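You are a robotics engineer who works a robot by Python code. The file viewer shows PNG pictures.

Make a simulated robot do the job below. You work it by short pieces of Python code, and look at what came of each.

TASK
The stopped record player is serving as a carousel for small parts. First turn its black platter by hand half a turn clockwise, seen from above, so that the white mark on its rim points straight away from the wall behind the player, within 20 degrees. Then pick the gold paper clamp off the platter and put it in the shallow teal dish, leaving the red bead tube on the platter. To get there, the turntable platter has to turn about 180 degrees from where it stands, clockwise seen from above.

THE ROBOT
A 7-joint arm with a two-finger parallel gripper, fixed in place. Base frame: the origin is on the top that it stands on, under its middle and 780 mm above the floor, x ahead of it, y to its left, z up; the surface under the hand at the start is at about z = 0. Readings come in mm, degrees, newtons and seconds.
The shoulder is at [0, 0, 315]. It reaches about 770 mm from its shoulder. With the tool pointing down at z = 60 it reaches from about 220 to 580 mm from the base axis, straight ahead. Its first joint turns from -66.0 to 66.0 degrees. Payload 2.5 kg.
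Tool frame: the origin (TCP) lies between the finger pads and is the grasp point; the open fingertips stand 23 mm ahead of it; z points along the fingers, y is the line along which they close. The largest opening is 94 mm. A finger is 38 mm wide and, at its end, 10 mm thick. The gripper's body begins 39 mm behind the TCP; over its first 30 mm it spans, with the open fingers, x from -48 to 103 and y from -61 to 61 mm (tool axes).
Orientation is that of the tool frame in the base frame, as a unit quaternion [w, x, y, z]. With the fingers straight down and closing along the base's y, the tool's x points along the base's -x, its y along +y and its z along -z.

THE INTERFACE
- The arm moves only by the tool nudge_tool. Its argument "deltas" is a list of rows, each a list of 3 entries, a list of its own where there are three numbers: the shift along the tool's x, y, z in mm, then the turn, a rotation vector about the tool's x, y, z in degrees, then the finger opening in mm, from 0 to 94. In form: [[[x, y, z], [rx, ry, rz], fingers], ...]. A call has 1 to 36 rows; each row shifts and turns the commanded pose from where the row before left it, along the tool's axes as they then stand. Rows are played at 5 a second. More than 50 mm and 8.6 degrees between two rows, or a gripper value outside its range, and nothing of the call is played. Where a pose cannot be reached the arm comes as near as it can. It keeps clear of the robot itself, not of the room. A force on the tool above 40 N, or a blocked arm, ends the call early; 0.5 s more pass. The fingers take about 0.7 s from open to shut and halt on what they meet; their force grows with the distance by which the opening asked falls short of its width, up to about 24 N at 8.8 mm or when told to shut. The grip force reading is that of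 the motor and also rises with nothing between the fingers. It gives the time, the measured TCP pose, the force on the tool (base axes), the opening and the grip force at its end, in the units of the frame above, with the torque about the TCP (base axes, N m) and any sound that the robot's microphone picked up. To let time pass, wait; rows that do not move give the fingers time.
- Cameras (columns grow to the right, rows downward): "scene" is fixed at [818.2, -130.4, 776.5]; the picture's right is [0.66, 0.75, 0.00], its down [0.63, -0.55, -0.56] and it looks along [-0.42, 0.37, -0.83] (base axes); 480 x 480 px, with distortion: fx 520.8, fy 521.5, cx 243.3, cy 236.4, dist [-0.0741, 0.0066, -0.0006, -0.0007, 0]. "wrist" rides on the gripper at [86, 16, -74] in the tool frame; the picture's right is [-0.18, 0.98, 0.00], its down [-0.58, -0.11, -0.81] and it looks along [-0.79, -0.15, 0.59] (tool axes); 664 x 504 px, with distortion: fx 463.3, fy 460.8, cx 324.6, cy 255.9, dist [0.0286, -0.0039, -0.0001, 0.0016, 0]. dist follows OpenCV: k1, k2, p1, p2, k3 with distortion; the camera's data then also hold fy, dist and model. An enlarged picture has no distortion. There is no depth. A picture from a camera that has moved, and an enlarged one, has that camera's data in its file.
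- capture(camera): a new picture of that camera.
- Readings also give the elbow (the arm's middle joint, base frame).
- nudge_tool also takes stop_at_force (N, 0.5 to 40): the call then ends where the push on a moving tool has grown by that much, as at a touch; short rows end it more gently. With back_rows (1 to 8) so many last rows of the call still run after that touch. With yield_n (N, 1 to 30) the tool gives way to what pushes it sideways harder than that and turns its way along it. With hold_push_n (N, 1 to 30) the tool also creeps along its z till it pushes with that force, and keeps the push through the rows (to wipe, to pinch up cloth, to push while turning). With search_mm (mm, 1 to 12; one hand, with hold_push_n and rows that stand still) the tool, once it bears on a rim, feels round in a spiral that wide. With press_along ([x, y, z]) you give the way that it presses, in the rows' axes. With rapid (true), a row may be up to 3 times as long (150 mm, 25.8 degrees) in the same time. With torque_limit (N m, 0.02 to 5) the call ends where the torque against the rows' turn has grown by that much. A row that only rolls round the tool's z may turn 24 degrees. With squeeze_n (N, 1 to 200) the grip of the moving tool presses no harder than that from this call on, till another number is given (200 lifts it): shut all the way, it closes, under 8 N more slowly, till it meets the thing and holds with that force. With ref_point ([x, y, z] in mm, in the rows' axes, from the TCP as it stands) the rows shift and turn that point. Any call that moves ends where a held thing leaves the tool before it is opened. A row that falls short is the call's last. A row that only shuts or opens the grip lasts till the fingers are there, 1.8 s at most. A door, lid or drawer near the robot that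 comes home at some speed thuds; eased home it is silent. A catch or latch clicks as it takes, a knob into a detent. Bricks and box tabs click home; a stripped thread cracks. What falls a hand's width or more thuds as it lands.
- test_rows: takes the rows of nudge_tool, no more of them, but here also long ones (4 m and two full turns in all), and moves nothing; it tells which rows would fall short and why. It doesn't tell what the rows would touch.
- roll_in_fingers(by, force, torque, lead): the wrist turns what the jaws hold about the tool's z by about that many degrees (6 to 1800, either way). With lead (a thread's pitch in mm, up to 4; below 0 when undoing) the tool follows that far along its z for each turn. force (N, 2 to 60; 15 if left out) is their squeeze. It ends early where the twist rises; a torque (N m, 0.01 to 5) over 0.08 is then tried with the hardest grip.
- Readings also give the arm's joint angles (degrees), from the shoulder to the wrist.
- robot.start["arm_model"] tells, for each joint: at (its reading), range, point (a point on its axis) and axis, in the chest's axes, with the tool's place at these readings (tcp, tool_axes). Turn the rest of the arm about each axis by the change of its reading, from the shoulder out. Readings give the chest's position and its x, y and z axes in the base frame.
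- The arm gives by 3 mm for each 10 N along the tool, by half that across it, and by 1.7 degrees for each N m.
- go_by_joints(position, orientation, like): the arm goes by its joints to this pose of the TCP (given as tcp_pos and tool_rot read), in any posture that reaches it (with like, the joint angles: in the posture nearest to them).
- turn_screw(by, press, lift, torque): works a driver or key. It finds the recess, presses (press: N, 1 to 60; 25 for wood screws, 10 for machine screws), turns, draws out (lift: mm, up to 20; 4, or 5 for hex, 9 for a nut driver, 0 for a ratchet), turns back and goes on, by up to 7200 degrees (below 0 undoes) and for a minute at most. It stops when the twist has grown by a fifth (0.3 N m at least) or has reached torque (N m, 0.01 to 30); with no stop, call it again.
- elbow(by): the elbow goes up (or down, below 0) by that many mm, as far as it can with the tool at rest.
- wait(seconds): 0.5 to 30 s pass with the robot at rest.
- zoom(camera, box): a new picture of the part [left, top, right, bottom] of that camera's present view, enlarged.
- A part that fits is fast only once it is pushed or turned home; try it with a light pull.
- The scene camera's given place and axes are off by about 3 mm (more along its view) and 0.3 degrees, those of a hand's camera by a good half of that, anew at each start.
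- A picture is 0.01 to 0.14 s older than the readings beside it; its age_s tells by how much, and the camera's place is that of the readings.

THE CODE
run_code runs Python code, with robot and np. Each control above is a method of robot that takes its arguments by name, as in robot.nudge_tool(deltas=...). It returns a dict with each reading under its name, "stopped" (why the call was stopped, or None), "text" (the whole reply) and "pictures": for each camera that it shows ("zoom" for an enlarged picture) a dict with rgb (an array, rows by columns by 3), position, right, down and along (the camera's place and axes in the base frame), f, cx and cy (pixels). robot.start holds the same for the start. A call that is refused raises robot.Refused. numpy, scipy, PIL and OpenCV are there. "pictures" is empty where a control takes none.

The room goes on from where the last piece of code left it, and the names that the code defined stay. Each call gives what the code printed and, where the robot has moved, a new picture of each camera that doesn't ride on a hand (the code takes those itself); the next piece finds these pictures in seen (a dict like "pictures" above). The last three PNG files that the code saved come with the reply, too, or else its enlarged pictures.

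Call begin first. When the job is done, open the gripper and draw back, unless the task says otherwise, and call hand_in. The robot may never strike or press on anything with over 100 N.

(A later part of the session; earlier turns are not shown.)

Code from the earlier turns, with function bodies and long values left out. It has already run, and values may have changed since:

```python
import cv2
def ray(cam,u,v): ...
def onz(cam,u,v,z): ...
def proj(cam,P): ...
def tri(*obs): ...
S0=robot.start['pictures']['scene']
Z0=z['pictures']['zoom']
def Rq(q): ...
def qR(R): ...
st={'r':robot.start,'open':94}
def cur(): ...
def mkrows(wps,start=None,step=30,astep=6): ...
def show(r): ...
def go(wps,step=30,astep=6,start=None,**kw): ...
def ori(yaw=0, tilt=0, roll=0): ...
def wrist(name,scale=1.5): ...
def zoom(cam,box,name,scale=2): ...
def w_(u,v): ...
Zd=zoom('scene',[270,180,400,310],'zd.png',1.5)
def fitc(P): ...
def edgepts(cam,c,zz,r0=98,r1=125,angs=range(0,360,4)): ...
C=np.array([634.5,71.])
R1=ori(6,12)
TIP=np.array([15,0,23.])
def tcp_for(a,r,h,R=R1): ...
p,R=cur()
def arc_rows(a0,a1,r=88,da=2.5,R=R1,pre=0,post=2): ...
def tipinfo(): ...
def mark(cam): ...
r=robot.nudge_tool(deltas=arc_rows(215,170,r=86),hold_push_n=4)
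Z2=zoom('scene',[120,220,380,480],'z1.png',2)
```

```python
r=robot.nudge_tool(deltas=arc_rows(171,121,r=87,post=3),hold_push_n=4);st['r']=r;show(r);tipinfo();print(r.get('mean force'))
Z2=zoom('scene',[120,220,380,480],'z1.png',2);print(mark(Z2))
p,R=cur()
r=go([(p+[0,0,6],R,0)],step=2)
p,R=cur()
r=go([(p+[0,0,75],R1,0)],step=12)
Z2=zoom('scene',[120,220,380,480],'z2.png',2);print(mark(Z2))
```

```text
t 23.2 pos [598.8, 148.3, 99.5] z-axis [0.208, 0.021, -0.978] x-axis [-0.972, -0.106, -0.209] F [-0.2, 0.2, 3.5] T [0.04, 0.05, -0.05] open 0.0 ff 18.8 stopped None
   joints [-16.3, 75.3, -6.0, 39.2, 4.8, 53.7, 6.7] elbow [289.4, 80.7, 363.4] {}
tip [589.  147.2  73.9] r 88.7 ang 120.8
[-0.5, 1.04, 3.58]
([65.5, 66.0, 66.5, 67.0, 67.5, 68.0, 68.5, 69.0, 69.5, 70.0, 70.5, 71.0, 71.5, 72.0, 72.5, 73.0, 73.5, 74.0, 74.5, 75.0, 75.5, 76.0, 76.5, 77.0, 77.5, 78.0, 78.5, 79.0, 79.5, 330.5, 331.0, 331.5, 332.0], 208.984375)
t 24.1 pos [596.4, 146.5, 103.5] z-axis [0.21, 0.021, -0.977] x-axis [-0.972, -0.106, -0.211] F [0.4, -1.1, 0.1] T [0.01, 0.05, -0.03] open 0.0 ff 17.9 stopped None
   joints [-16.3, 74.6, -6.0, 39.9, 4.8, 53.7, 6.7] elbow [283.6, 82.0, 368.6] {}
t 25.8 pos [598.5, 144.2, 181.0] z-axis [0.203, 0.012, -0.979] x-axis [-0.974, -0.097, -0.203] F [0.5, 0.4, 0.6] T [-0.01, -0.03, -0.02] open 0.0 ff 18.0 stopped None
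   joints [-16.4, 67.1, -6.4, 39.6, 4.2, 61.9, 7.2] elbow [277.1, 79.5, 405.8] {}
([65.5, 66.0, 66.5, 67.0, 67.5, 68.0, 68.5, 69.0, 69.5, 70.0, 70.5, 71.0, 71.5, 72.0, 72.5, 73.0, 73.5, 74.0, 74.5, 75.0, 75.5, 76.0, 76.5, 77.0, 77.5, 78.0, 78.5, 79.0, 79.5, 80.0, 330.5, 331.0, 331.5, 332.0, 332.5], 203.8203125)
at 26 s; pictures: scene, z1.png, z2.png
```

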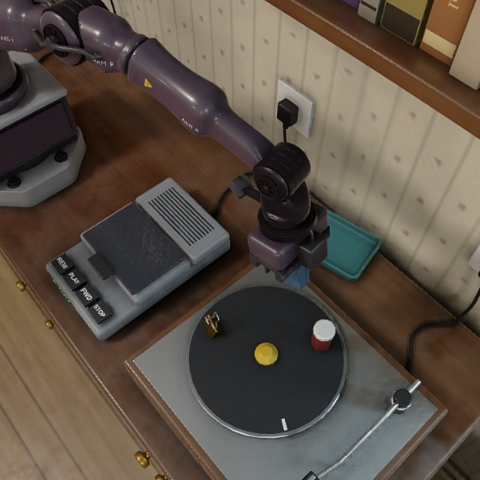

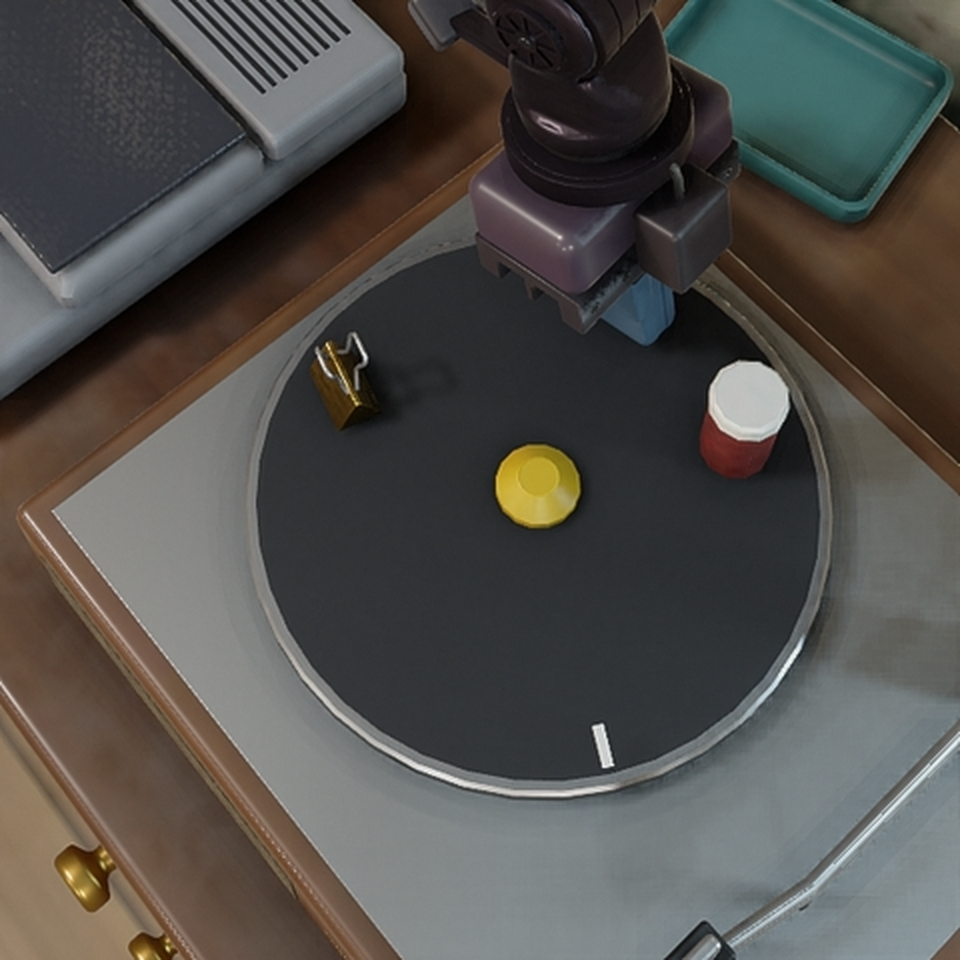

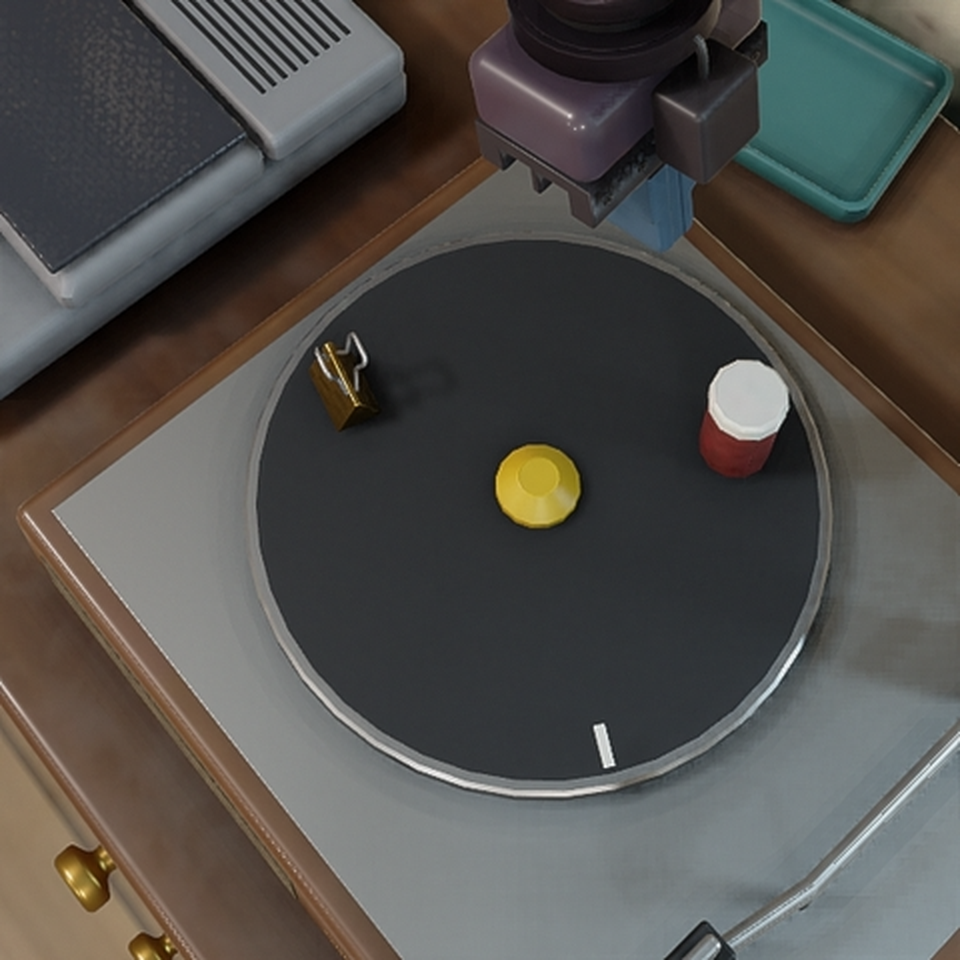

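```python
ZP=72
r=go([(tcp_for(252,88,85),R1,0)],step=18)
r=go([(tcp_for(252,88,40),R1,0),(tcp_for(252,88,8),R1,0)],step=8)
r=go([(tcp_for(252,88,-6),R1,0)],step=1,stop_at_force=2.5);tipinfo()
Z2=zoom('scene',[120,220,380,480],'z1.png',2);print(mark(Z2))
```

```text
t 28.0 pos [617.7, -9.2, 179.3] z-axis [0.206, 0.031, -0.978] x-axis [-0.973, -0.103, -0.208] F [-0.7, 0.2, -0.2] T [0.02, 0.01, 0.01] open 0.0 ff 18.5 stopped None
   joints [0.2, 67.6, -3.5, 38.6, 6.0, 62.2, -9.6] elbow [288.2, -4.1, 405.8] {}
t 30.3 pos [618.0, -10.2, 103.9] z-axis [0.204, 0.015, -0.979] x-axis [-0.973, -0.105, -0.205] F [0.3, -0.5, -0.7] T [0.02, -0.02, 0.02] open 0.0 ff 18.9 stopped None
   joints [0.2, 75.0, -3.6, 38.6, 5.6, 54.7, -9.7] elbow [296.5, -2.5, 366.0] {}
t 32.9 pos [615.8, -10.9, 99.7] z-axis [0.202, 0.029, -0.979] x-axis [-0.974, -0.102, -0.204] F [0.2, 0.5, 0.9] T [0.05, -0.05, 0.01] open 0.0 ff 18.2 stopped stopped in row 11: the force on the tool changed by as much as was asked; the commanded pose now lies on the row's line, as far along as the tool got
   joints [0.6, 75.4, -3.1, 38.9, 6.0, 54.1, -10.2] elbow [297.3, -4.2, 363.2] {}
tip [605.8 -11.8  74.1] r 87.6 ang 250.9
([65.0, 65.5, 66.0, 66.5, 67.0, 67.5, 68.0, 68.5, 69.0, 69.5, 70.0, 70.5, 71.0, 71.5, 72.0, 72.5, 73.0, 73.5, 74.0, 74.5, 75.0, 75.5, 76.0, 76.5, 77.0, 77.5, 78.0, 78.5, 79.0, 330.0, 330.5, 331.0, 331.5], 209.0)
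at 33 s; pictures: scene, z1.png
```

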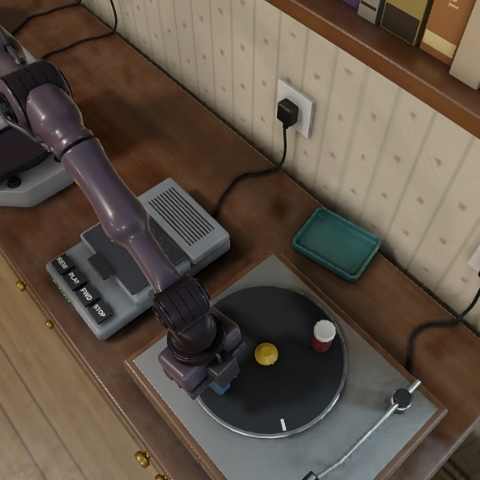

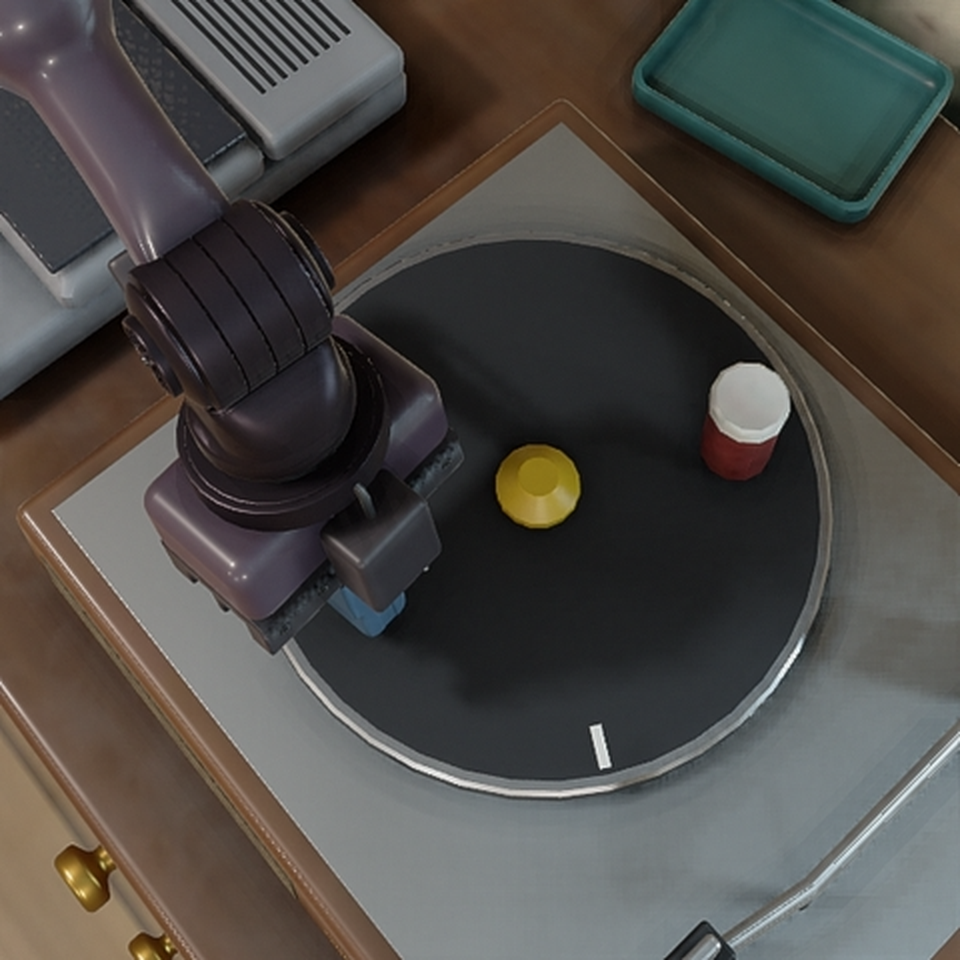

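```python
r=robot.nudge_tool(deltas=[[[0,0,0],[0,0,0],0]]*5,hold_push_n=4);st['r']=r;show(r);tipinfo()
r=robot.nudge_tool(deltas=arc_rows(251,196,r=88,post=3),hold_push_n=4);st['r']=r;show(r);tipinfo();print(r.get('mean force'))
Z2=zoom('scene',[120,220,380,480],'z1.png',2);print(mark(Z2))
```

```text
t 34.1 pos [617.3, -11.8, 97.7] z-axis [0.204, 0.029, -0.979] x-axis [-0.973, -0.103, -0.206] F [1.2, -0.7, 4.4] T [0.01, 0.05, 0.0] open 0.0 ff 18.9 stopped None
   joints [0.6, 75.9, -3.1, 38.0, 6.0, 54.6, -10.2] elbow [297.4, -4.8, 361.0] {}
tip [607.4 -12.7  72.1] r 88.0 ang 252.0
t 39.3 pos [561.3, 47.9, 97.8] z-axis [0.204, 0.029, -0.979] x-axis [-0.973, -0.101, -0.206] F [-0.4, -0.8, 3.1] T [-0.01, 0.02, -0.01] open 0.0 ff 18.3 stopped None
   joints [-6.7, 61.9, -3.6, 66.9, 5.9, 39.5, -5.0] elbow [276.4, 28.0, 433.3] {}
tip [551.4  47.   72.2] r 86.5 ang 196.1
[-0.85, 0.07, 3.63]
([277.0, 277.5, 278.0, 278.5, 279.0], 208.76171875)
at 39 s; pictures: scene, z1.png
```

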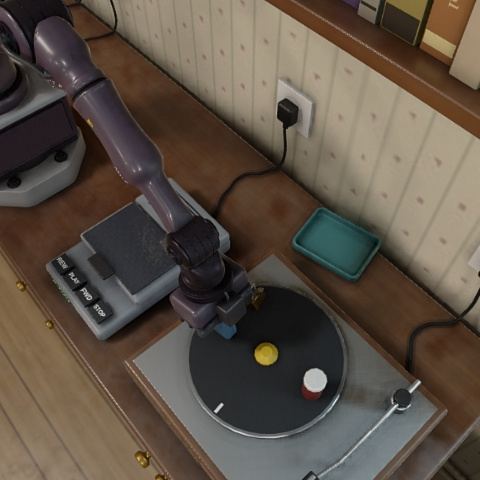

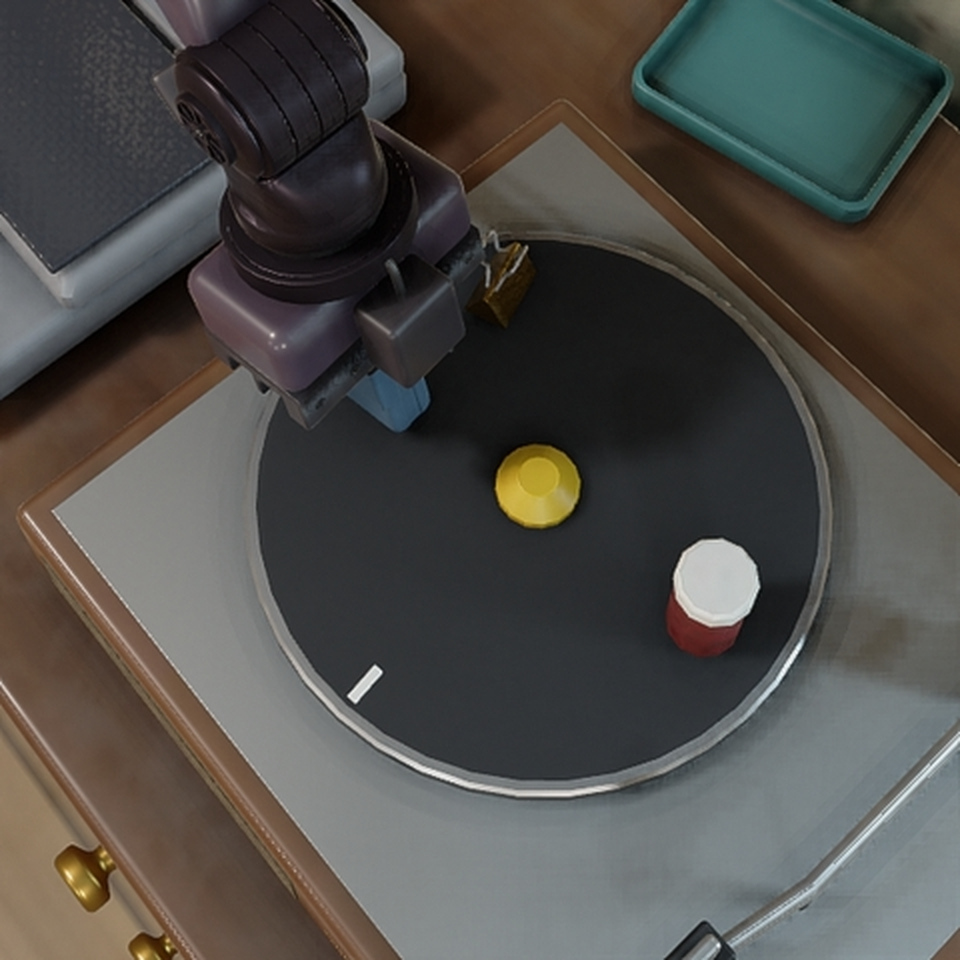

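```python
r=robot.nudge_tool(deltas=arc_rows(196,187.7,r=87,da=1.7,post=4),hold_push_n=4);st['r']=r;show(r);tipinfo()
p,R=cur()
r=go([(p+[0,0,6],R,0)],step=2)
p,R=cur()
r=go([(p+[0,0,80],R1,0)],step=12)
r=go([([500,110,200],ori(13,0),94)],step=15)
Z3=zoom('scene',[120,220,380,480],'z1.png',2);print(mark(Z3))
W3=wrist('w1.png')
```

```text
t 41.3 pos [558.1, 59.7, 99.0] z-axis [0.204, 0.029, -0.979] x-axis [-0.973, -0.103, -0.206] F [0.0, 0.4, 3.5] T [0.0, 0.01, 0.0] open 0.0 ff 18.4 stopped None
   joints [-8.2, 61.6, -3.9, 67.6, 5.9, 39.0, -3.6] elbow [273.8, 37.3, 433.1] {}
tip [548.2  58.8  73.4] r 87.2 ang 188.0
t 42.4 pos [559.4, 59.0, 103.8] z-axis [0.204, 0.029, -0.979] x-axis [-0.973, -0.101, -0.206] F [-0.2, -0.6, 0.2] T [0.0, 0.01, -0.01] open 0.0 ff 18.4 stopped None
   joints [-8.1, 61.0, -3.9, 67.8, 5.9, 39.5, -3.7] elbow [274.2, 34.9, 438.0] {}
t 44.1 pos [558.7, 59.7, 181.5] z-axis [0.212, 0.023, -0.977] x-axis [-0.971, -0.104, -0.213] F [0.0, 0.2, 0.1] T [0.0, -0.03, -0.03] open 0.0 ff 18.4 stopped None
   joints [-8.8, 52.3, -4.7, 68.3, 5.0, 47.4, -2.8] elbow [249.9, 34.7, 476.5] {}
t 45.8 pos [498.2, 109.8, 203.3] z-axis [-0.002, -0.004, -1.0] x-axis [-0.976, -0.219, 0.002] F [-0.5, 0.0, 0.8] T [0.01, -0.02, -0.03] open 93.6 ff 0.0 stopped None
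   joints [-14.6, 46.7, -3.5, 73.5, 2.8, 59.9, -1.8] elbow [230.2, 59.6, 499.0] {}
([269.0, 269.5, 270.0, 270.5, 271.0], 210.5859375)
at 46 s; pictures: scene, z1.png, w1.png
```

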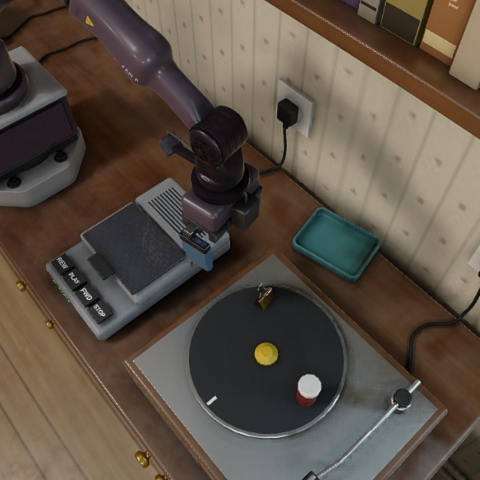

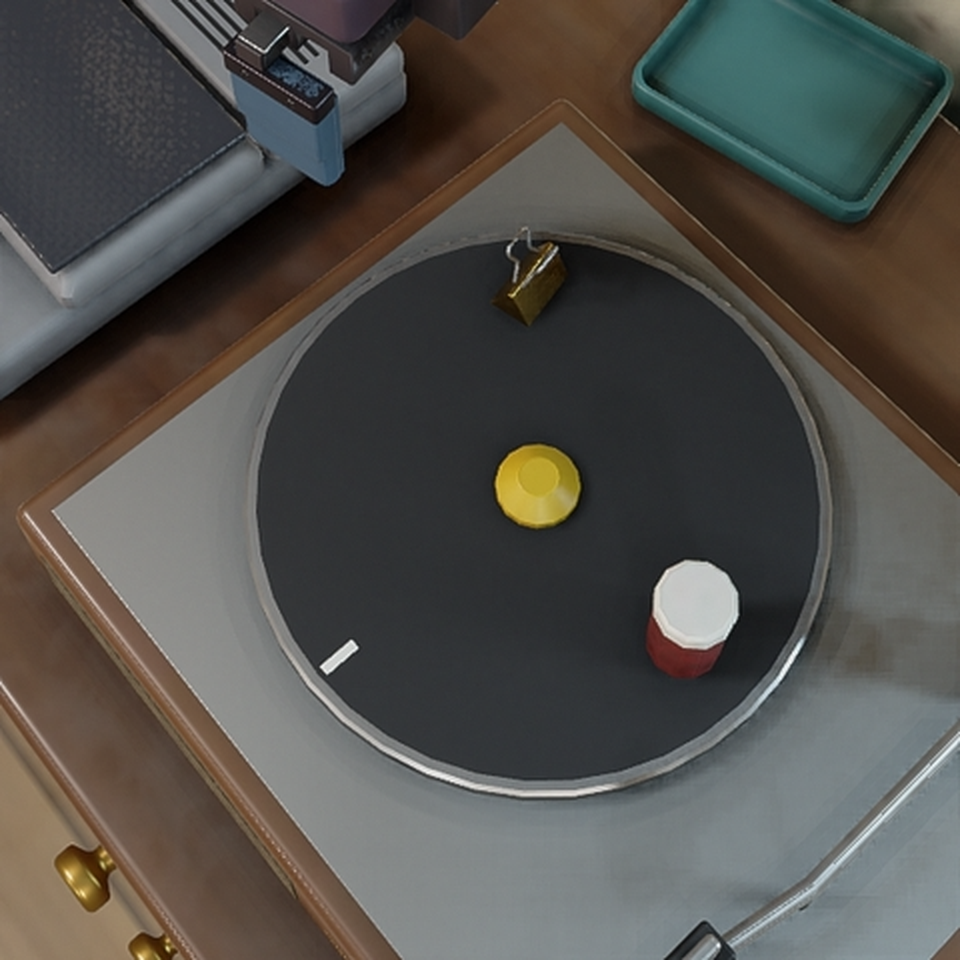

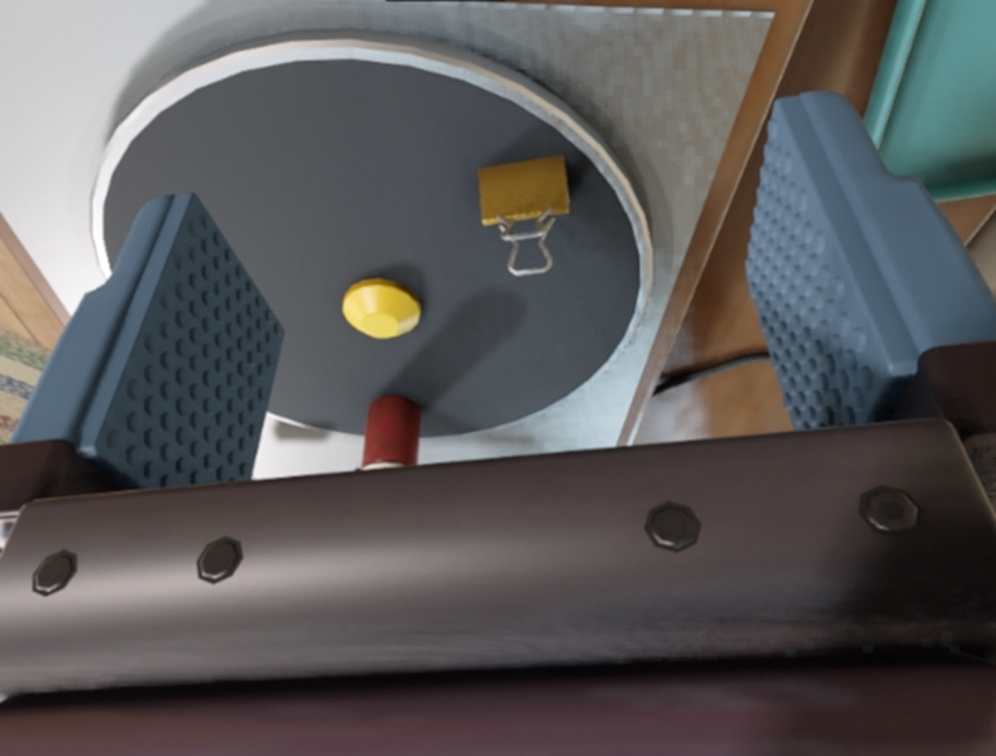

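```python
Zc=zoom('scene',[235,267,295,327],'zc.png',1.5)
Wc=zoom('wrist',[295,90,405,195],'wc.png',1.2)
r=go([([450,190,200],ori(40,0),94)],step=15,astep=4)
W4=wrist('w1.png')
```

```text
t 47.6 pos [451.2, 190.9, 198.5] z-axis [-0.003, 0.001, -1.0] x-axis [-0.765, -0.645, 0.001] F [0.3, 0.0, 0.3] T [-0.02, -0.03, -0.01] open 93.6 ff 0.0 stopped None
   joints [-20.7, 43.5, 3.3, 80.5, -2.7, 56.2, -15.7] elbow [210.6, 80.0, 512.3] {}
at 48 s; pictures: scene, zc.png, wc.png, w1.png
```

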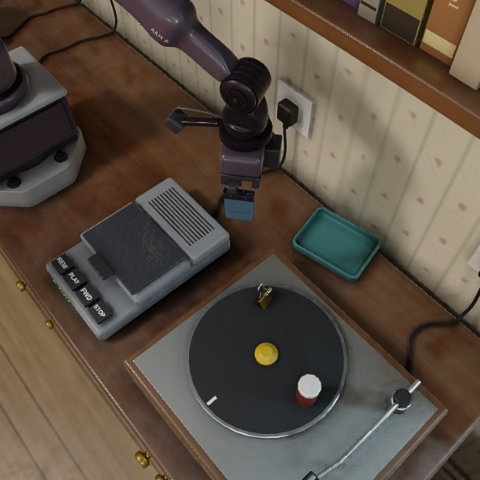

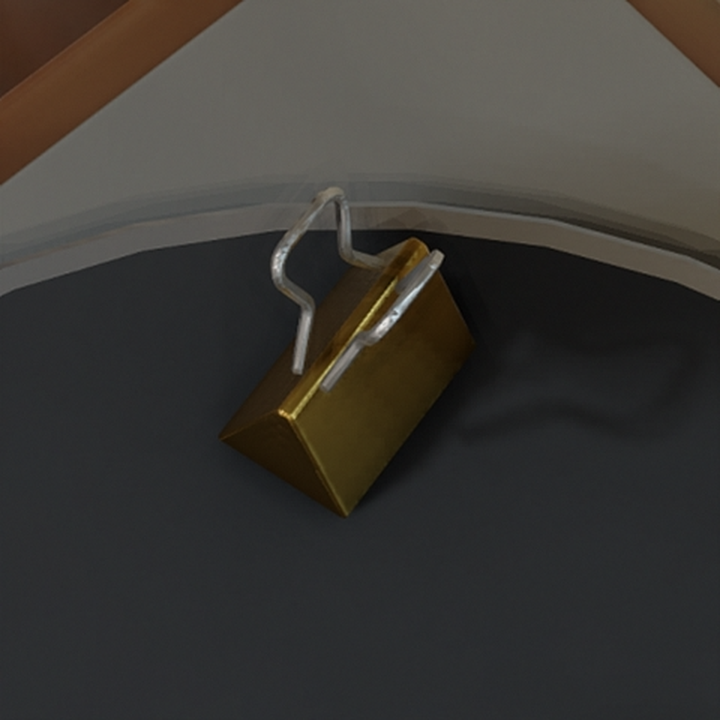

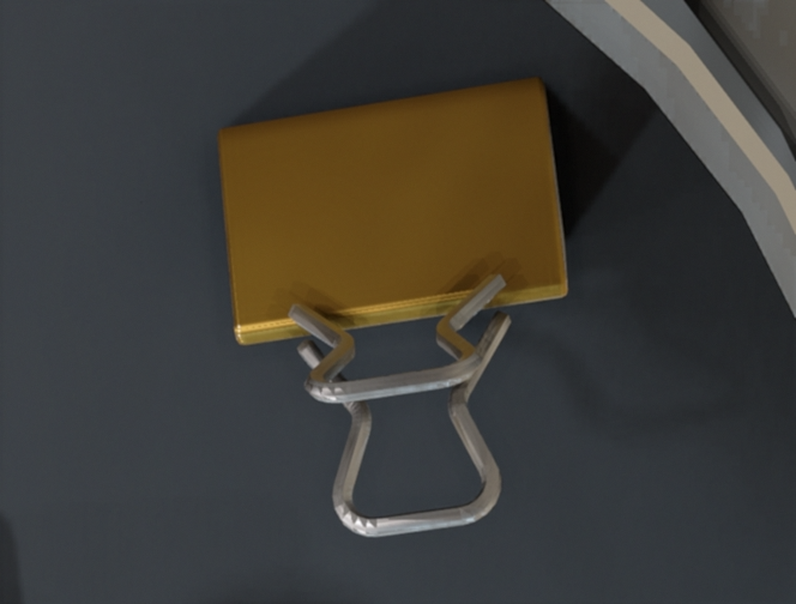

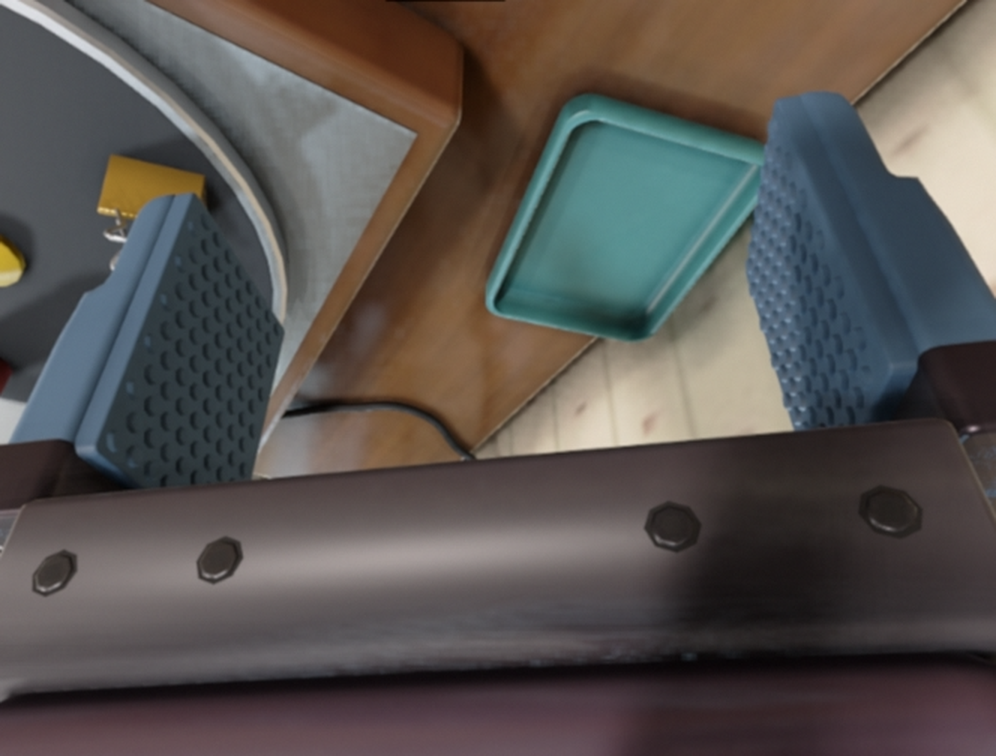

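```python
a,ea=tri((Zc,285/1.5,414/1.5),(Wc,239/1.2,338/1.2));b,eb=tri((Zc,421/1.5,243/1.5),(Wc,566/1.2,290/1.2))
print('ridge',a,ea,b,eb,'mid',(a+b)/2,'dir',np.degrees(np.arctan2(*(b-a)[[1,0]])),'len',np.linalg.norm(b-a))
print('corner',tri((Zc,219/1.5,437/1.5),(Wc,220/1.2,130/1.2)))
print('wrist base edge',[onz(Wc,u/1.2,v/1.2,71) for u,v in [(220,130),(543,78)]])
print('scene base',[onz(Zc,u/1.5,v/1.5,71) for u,v in [(219,437),(346,518),(476,343)]])
print('handles',tri((Zc,300/1.5,226/1.5),(Wc,392/1.2,387/1.2)),tri((Zc,412/1.5,290/1.5),(Wc,418/1.2,522/1.2)))
for n,(u,v),(u2,v2) in [('near-left',(132,330),(578,106)),('near-right',(470,540),(492,303)),('far-right',(602,330),(645,335))]:
    print(n,tri((Zd,u/1.5,v/1.5),(W4,*w_(u2,v2))))
print('grey corner',tri((Z3,561/2,123/2),(W4,*w_(417,134))))
for h in (15,20): print(h,[onz(Zd,u/1.5,v/1.5,h) for u,v in [(132,330),(470,540),(602,330),(280,157)]])
print('table edge',[onz(W4,*w_(u,v),0) for u,v in [(478,450),(597,340),(860,100),(965,3)]],[onz(Zd,u/1.5,v/1.5,0) for u,v in [(115,0),(300,155),(592,397),(718,503)]])
```

```text
ridge [572.3 112.6  87.3] [1.2, 1.2] [565.8 141.6  86.9] [1.1, 1.1] mid [569.  127.1  87.1] dir 102.56492479702867 len 29.707133894511347
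corner (array([562.8, 110.5,  69.6]), [1.3, 1.3])
wrist base edge [array([561.3, 109.3,  71. ]), array([554.6, 138.1,  71. ])]
scene base [array([563.6, 111.3,  71. ]), array([582.3, 115.8,  71. ]), array([575.1, 144.6,  71. ])]
handles (array([561.2, 124.9, 105.5]), [0.9, 0.9]) (array([576.7, 128.8, 105.8]), [1.2, 1.2])
near-left (array([497.1, 263.8,  12.4]), [3.8, 3.8])
near-right (array([619.1, 292.3,   8.3]), [2.0, 2.0])
far-right (array([596. , 380.7,  11.3]), [1.5, 1.5])
grey corner (array([512.3, 198.8,  56.2]), [0.9, 0.9])
15 [array([497.8, 266.8,  15. ]), array([620.6, 290.9,  15. ]), array([596.5, 380.1,  15. ]), array([480.6, 352.2,  15. ])]
20 [array([499.9, 264.2,  20. ]), array([621.9, 288.2,  20. ]), array([598. , 376.7,  20. ]), array([482.8, 349. ,  20. ])]
table edge [array([772.4, 366.8,   0. ]), array([623. , 366.5,   0. ]), array([442. , 366.9,   0. ]), array([397.6, 366.5,   0. ])] [array([387.2, 367.5,   0. ]), array([477.8, 367.4,   0. ]), array([607., 368.,   0.]), array([658.8, 367.7,   0. ])]
at 48 s; pictures: none, as the robot has not moved
```

```python
wps=[([430,90,300],ori(45,15),94),([440,90,370],ori(65,52),94)]
print(robot.test_rows(deltas=mkrows(wps))['text'])
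for yaw in (13,30,40):
    res=[]
    for tilt in (5,10,15,20):
        R=ori(yaw,tilt);ok=[]
        for h in (5,110):
            p=np.array([533,316,h])-R.apply([6,0,23])
            ok.append('every row' in robot.test_rows(deltas=mkrows([(p,R,94)],step=1000,astep=100))['text'])
        res.append((tilt,ok))
    print(yaw,res)
```

```text
every row is in reach
13 [(5, [False, False]), (10, [False, True]), (15, [True, True]), (20, [True, True])]
30 [(5, [False, False]), (10, [False, True]), (15, [True, True]), (20, [True, True])]
40 [(5, [False, False]), (10, [False, True]), (15, [True, True]), (20, [True, True])]
at 48 s; pictures: scene
```

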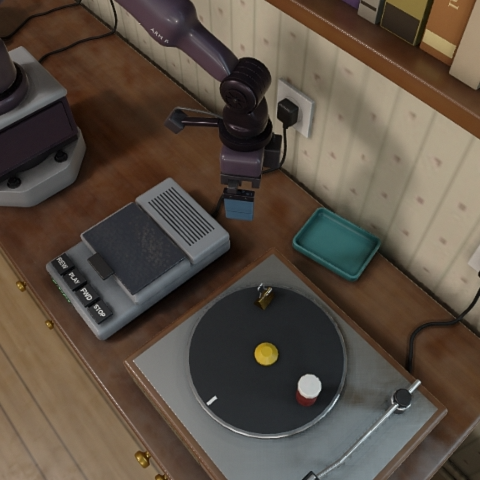

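```python
r=go([([440,90,220],ori(40,0),94),([430,80,290],ori(50,22),94)],step=20,astep=4)
W5=wrist('w1.png')
r=go([([440,80,360],ori(62,52),94)],step=20,astep=4)
W6=wrist('w2.png')
```

```text
t 50.6 pos [430.1, 81.0, 292.0] z-axis [0.239, 0.282, -0.929] x-axis [-0.599, -0.71, -0.37] F [-0.2, -0.6, -0.1] T [0.01, 0.01, 0.0] open 93.6 ff 0.1 stopped None
   joints [7.1, 19.5, 14.2, 103.8, 15.2, 42.3, -54.1] elbow [126.3, -6.5, 588.6] {}
t 52.7 pos [440.6, 77.5, 358.4] z-axis [0.369, 0.701, -0.61] x-axis [-0.284, -0.54, -0.792] F [0.0, -0.5, 0.5] T [-0.01, -0.02, 0.01] open 93.6 ff 0.0 stopped None
   joints [31.0, 18.0, 29.1, 105.2, 54.7, 49.4, -101.0] elbow [105.3, -49.2, 593.0] {}
at 53 s; pictures: scene, w1.png, w2.png
```

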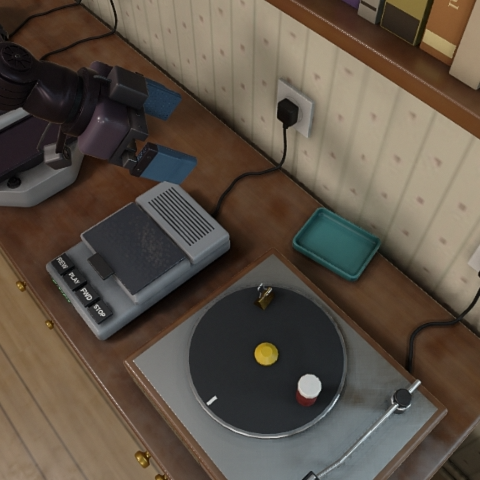

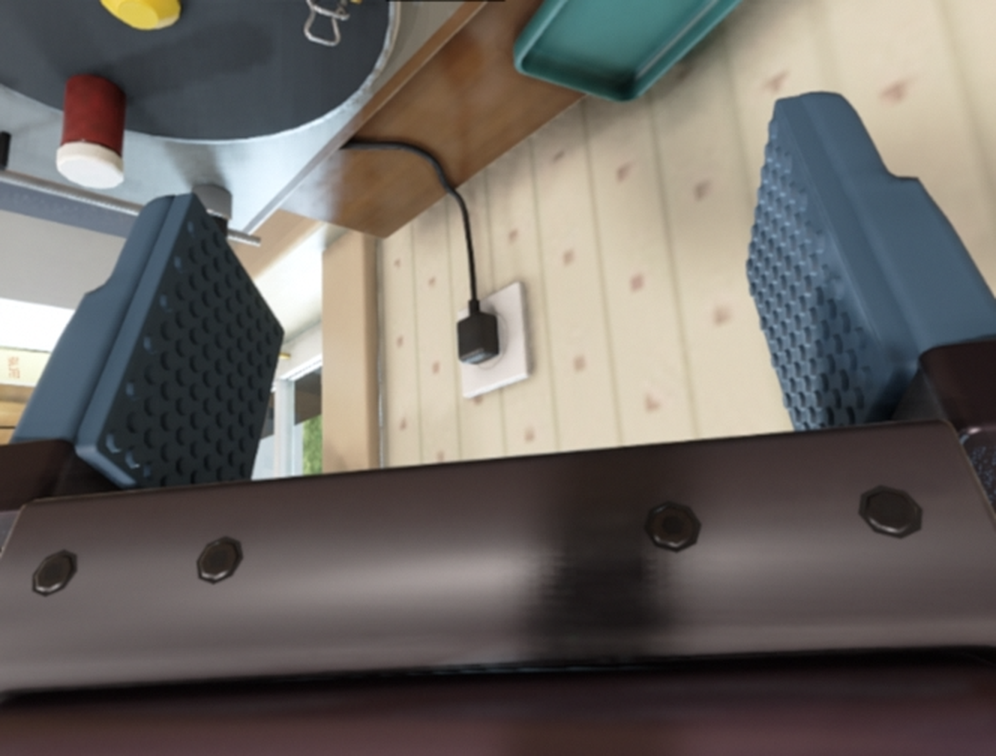

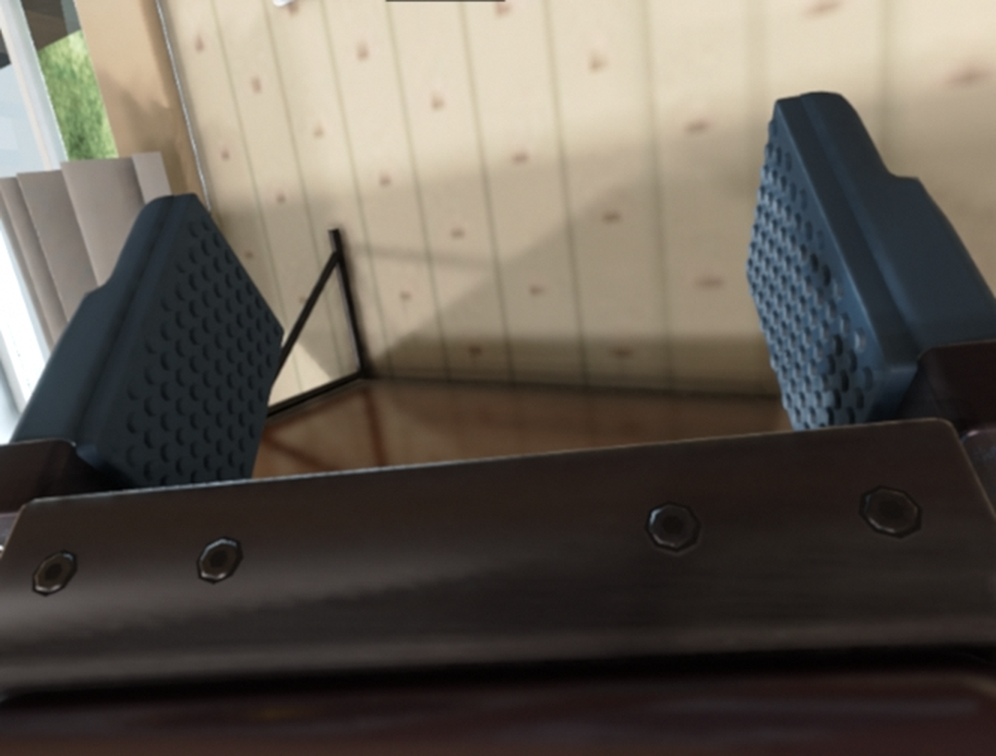

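```python
def ony(cam,u,v,y):
    p,d=ray(cam,u,v);return p+d*(y-p[1])/d[1]
# match wallpaper spots between scene and wrist for several wall distances
sp_s=[(1015,582),(1107,603),(1155,517),(1050,500),(1095,405),(993,395),(960,488),(1033,288),(933,290)]
sp_w=[(625,172),(701,189),(637,283),(722,316),(569,257),(579,363),(652,404),(514,235),(777,84),(897,92)]
for y in range(370,420,5):
    A=np.array([ony(S0,(u+.5)/2.5-.5,(v+.5)/2.5-.5,y) for u,v in sp_s]);B=np.array([ony(W5,*w_(u,v),y) for u,v in sp_w])
    D=np.linalg.norm(A[:,None]-B[None],axis=2).min(1);print(y,np.sort(D)[:6])
for y in (385,395):
    print('shelf/wall',ony(W6,*w_(370,378),y),ony(W6,*w_(770,395),y),'bracket foot',ony(W6,*w_(335,230),y))
for h in (420,440,460,480): print(h,'lower edge',onz(S0,265,0,h),'upper edge',onz(S0,305,0,h+22))
```

```text
370 [26.8 27.1 27.3 28.7 43.7 43.7]
375 [33.9 34.4 34.7 34.8 37.1 37.2]
380 [28.6 29.8 30.1 30.5 30.7 30.8]
385 [22.5 23.4 23.8 23.9 24.2 24.2]
390 [16.4 17.  17.3 17.5 17.6 17.7]
395 [10.3 10.7 10.7 11.1 11.3 11.3]
400 [4.3 4.6 4.7 5.  5.2 5.3]
405 [0.9 2.7 2.9 3.1 3.6 3.6]
410 [5.9 8.4 8.6 9.  9.3 9.3]
415 [12.1 14.6 15.  15.1 15.5 15.8]
shelf/wall [791.4 385.  473. ] [471.2 385.  472.8] bracket foot [797.5 385.  348.6]
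shelf/wall [801.9 395.  476.4] [473.6 395.  476.2] bracket foot [808.1 395.  348.9]
420 lower edge [397.1 271.3 420. ] upper edge [452.6 281.1 442. ]
440 lower edge [420.7 248.8 440. ] upper edge [474.4 256.5 462. ]
460 lower edge [444.3 226.3 460. ] upper edge [496.3 231.9 482. ]
480 lower edge [468.  203.7 480. ] upper edge [518.2 207.3 502. ]
at 53 s; pictures: none, as the robot has not moved
```

```python
RG=ori(12.6,14)
CL=np.array([568.3,126.7])
off=RG.apply([7,0,21])
PG=np.array([CL[0]-off[0],CL[1]-off[1],101.3]);print(PG,off)
r=go([([430,80,290],ori(50,22),94),([480,90,220],RG,94)],step=20,astep=4)
r=go([(PG+[0,0,55],RG,54)],step=12)
p,R=cur();r=go([(PG+[0,0,45],RG,54)],step=5)
W7=wrist('w1.png')
Z7=zoom('scene',[190,220,340,370],'z1.png',1.8)
```

```text
[570.  127.1 101.3] [ -1.7  -0.4 -22.1]
t 56.8 pos [479.6, 89.2, 220.1] z-axis [0.238, 0.05, -0.97] x-axis [-0.946, -0.212, -0.243] F [0.2, -1.0, -0.1] T [0.03, 0.01, -0.01] open 93.6 ff 0.0 stopped None
   joints [-13.6, 34.5, -4.1, 93.3, 4.1, 38.5, -5.0] elbow [188.5, 42.3, 546.1] {}
t 59.2 pos [571.4, 128.7, 156.9] z-axis [0.238, 0.051, -0.97] x-axis [-0.946, -0.214, -0.243] F [1.0, 0.5, 0.0] T [-0.01, -0.01, 0.0] open 53.4 ff 0.0 stopped None
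   joints [-14.8, 58.5, -3.9, 61.4, 4.0, 46.3, -1.9] elbow [262.9, 65.6, 448.1] {}
t 60.2 pos [567.6, 125.4, 145.3] z-axis [0.228, 0.051, -0.972] x-axis [-0.949, -0.212, -0.234] F [-0.3, 0.6, -0.2] T [-0.02, 0.0, 0.02] open 53.4 ff 0.2 stopped None
   joints [-14.2, 59.4, -3.4, 62.1, 4.3, 45.0, -2.5] elbow [266.4, 63.6, 443.3] {}
at 60 s; pictures: scene, w1.png, z1.png
```

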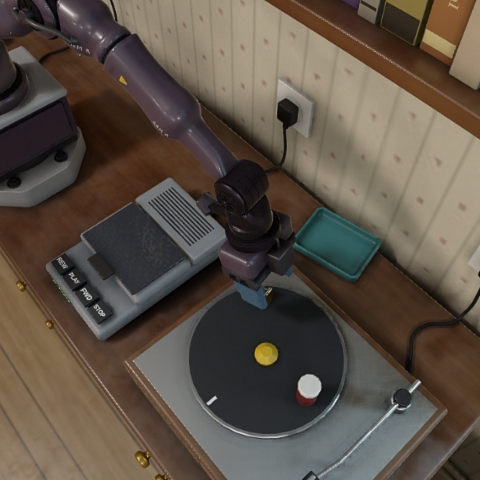

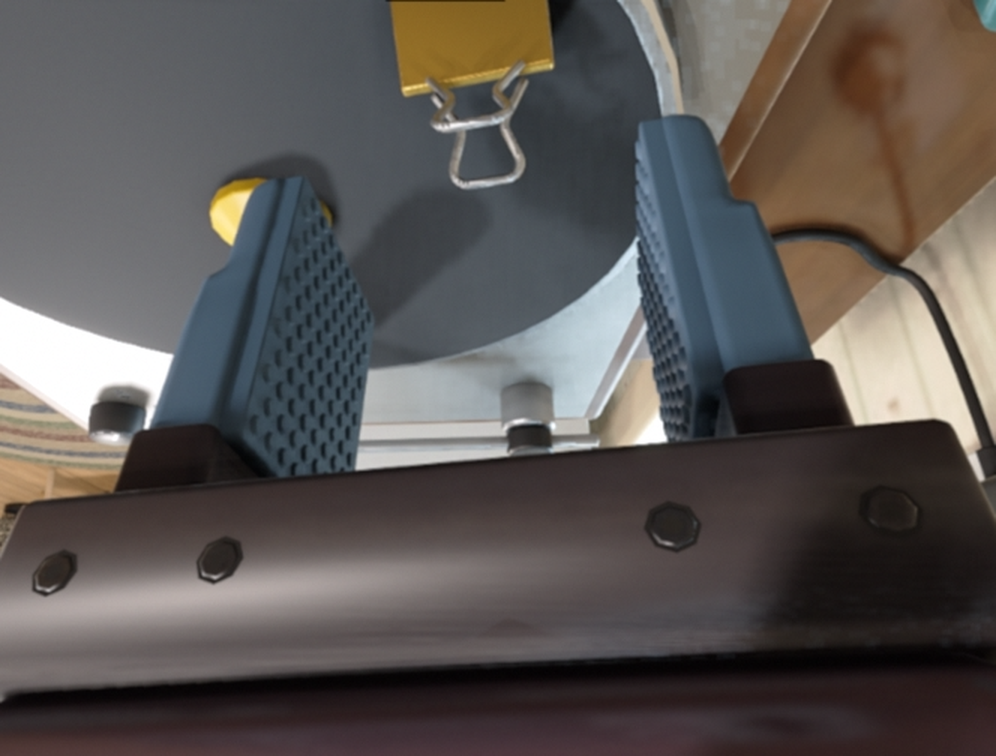

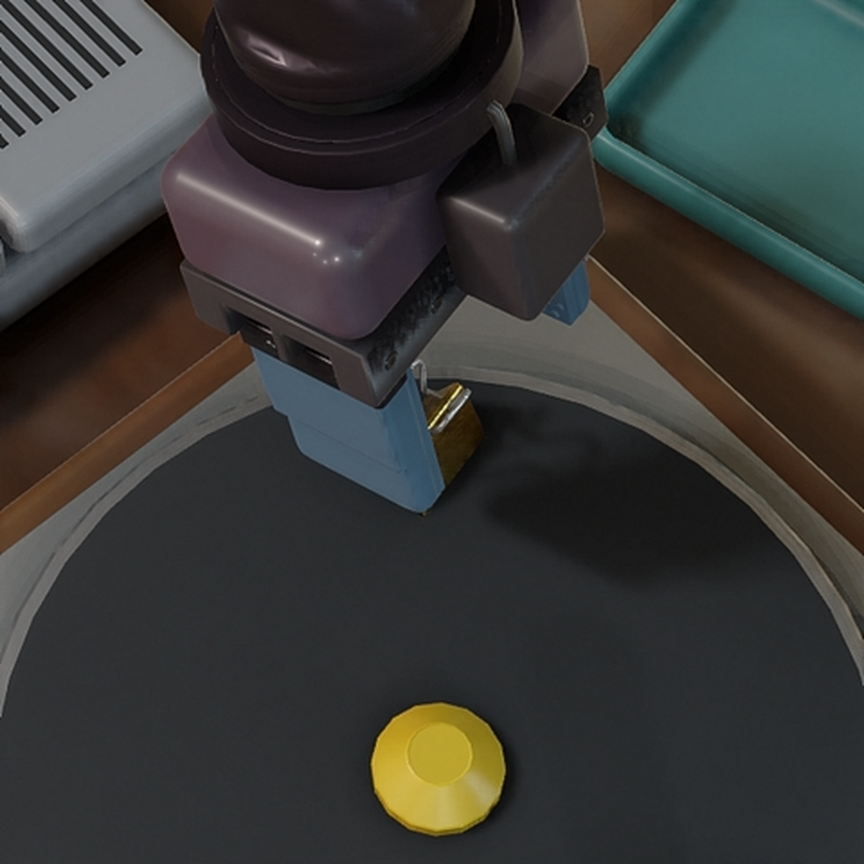

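```python
a=onz(W7,*w_(403,94),87.5);b=onz(W7,*w_(553,67),87.5);print(a,b,(a+b)/2,np.degrees(np.arctan2(*(b-a)[[1,0]])))
r=go([(PG+[0,0,14],RG,54)],step=4,stop_at_force=4)
W7=wrist('w0.png')
p,R=cur()
r=go([(PG+[0,0,0.5],RG,54)],step=1.5,stop_at_force=3)
W8=wrist('w1.png')
Z7=zoom('scene',[210,240,320,350],'z1.png',1.8)
```

```text
[573.2 111.3  87.5] [566.6 141.   87.5] [569.9 126.1  87.5] 102.49475545585064
t 62.2 pos [571.7, 128.5, 116.3] z-axis [0.233, 0.06, -0.971] x-axis [-0.947, -0.211, -0.24] F [-0.9, -0.1, -0.5] T [-0.02, 0.03, -0.01] open 53.4 ff 0.0 stopped None
   joints [-14.1, 63.2, -3.1, 60.8, 4.5, 42.2, -2.5] elbow [271.9, 68.0, 425.7] {}
t 64.6 pos [571.3, 125.2, 100.6] z-axis [0.24, 0.052, -0.969] x-axis [-0.946, -0.212, -0.246] F [0.5, 0.2, -0.1] T [0.01, 0.01, 0.0] open 53.4 ff 0.2 stopped None
   joints [-14.1, 64.4, -3.2, 61.5, 4.4, 39.9, -2.5] elbow [272.7, 67.9, 419.1] {}
at 65 s; pictures: scene, w0.png, w1.png, z1.png
```

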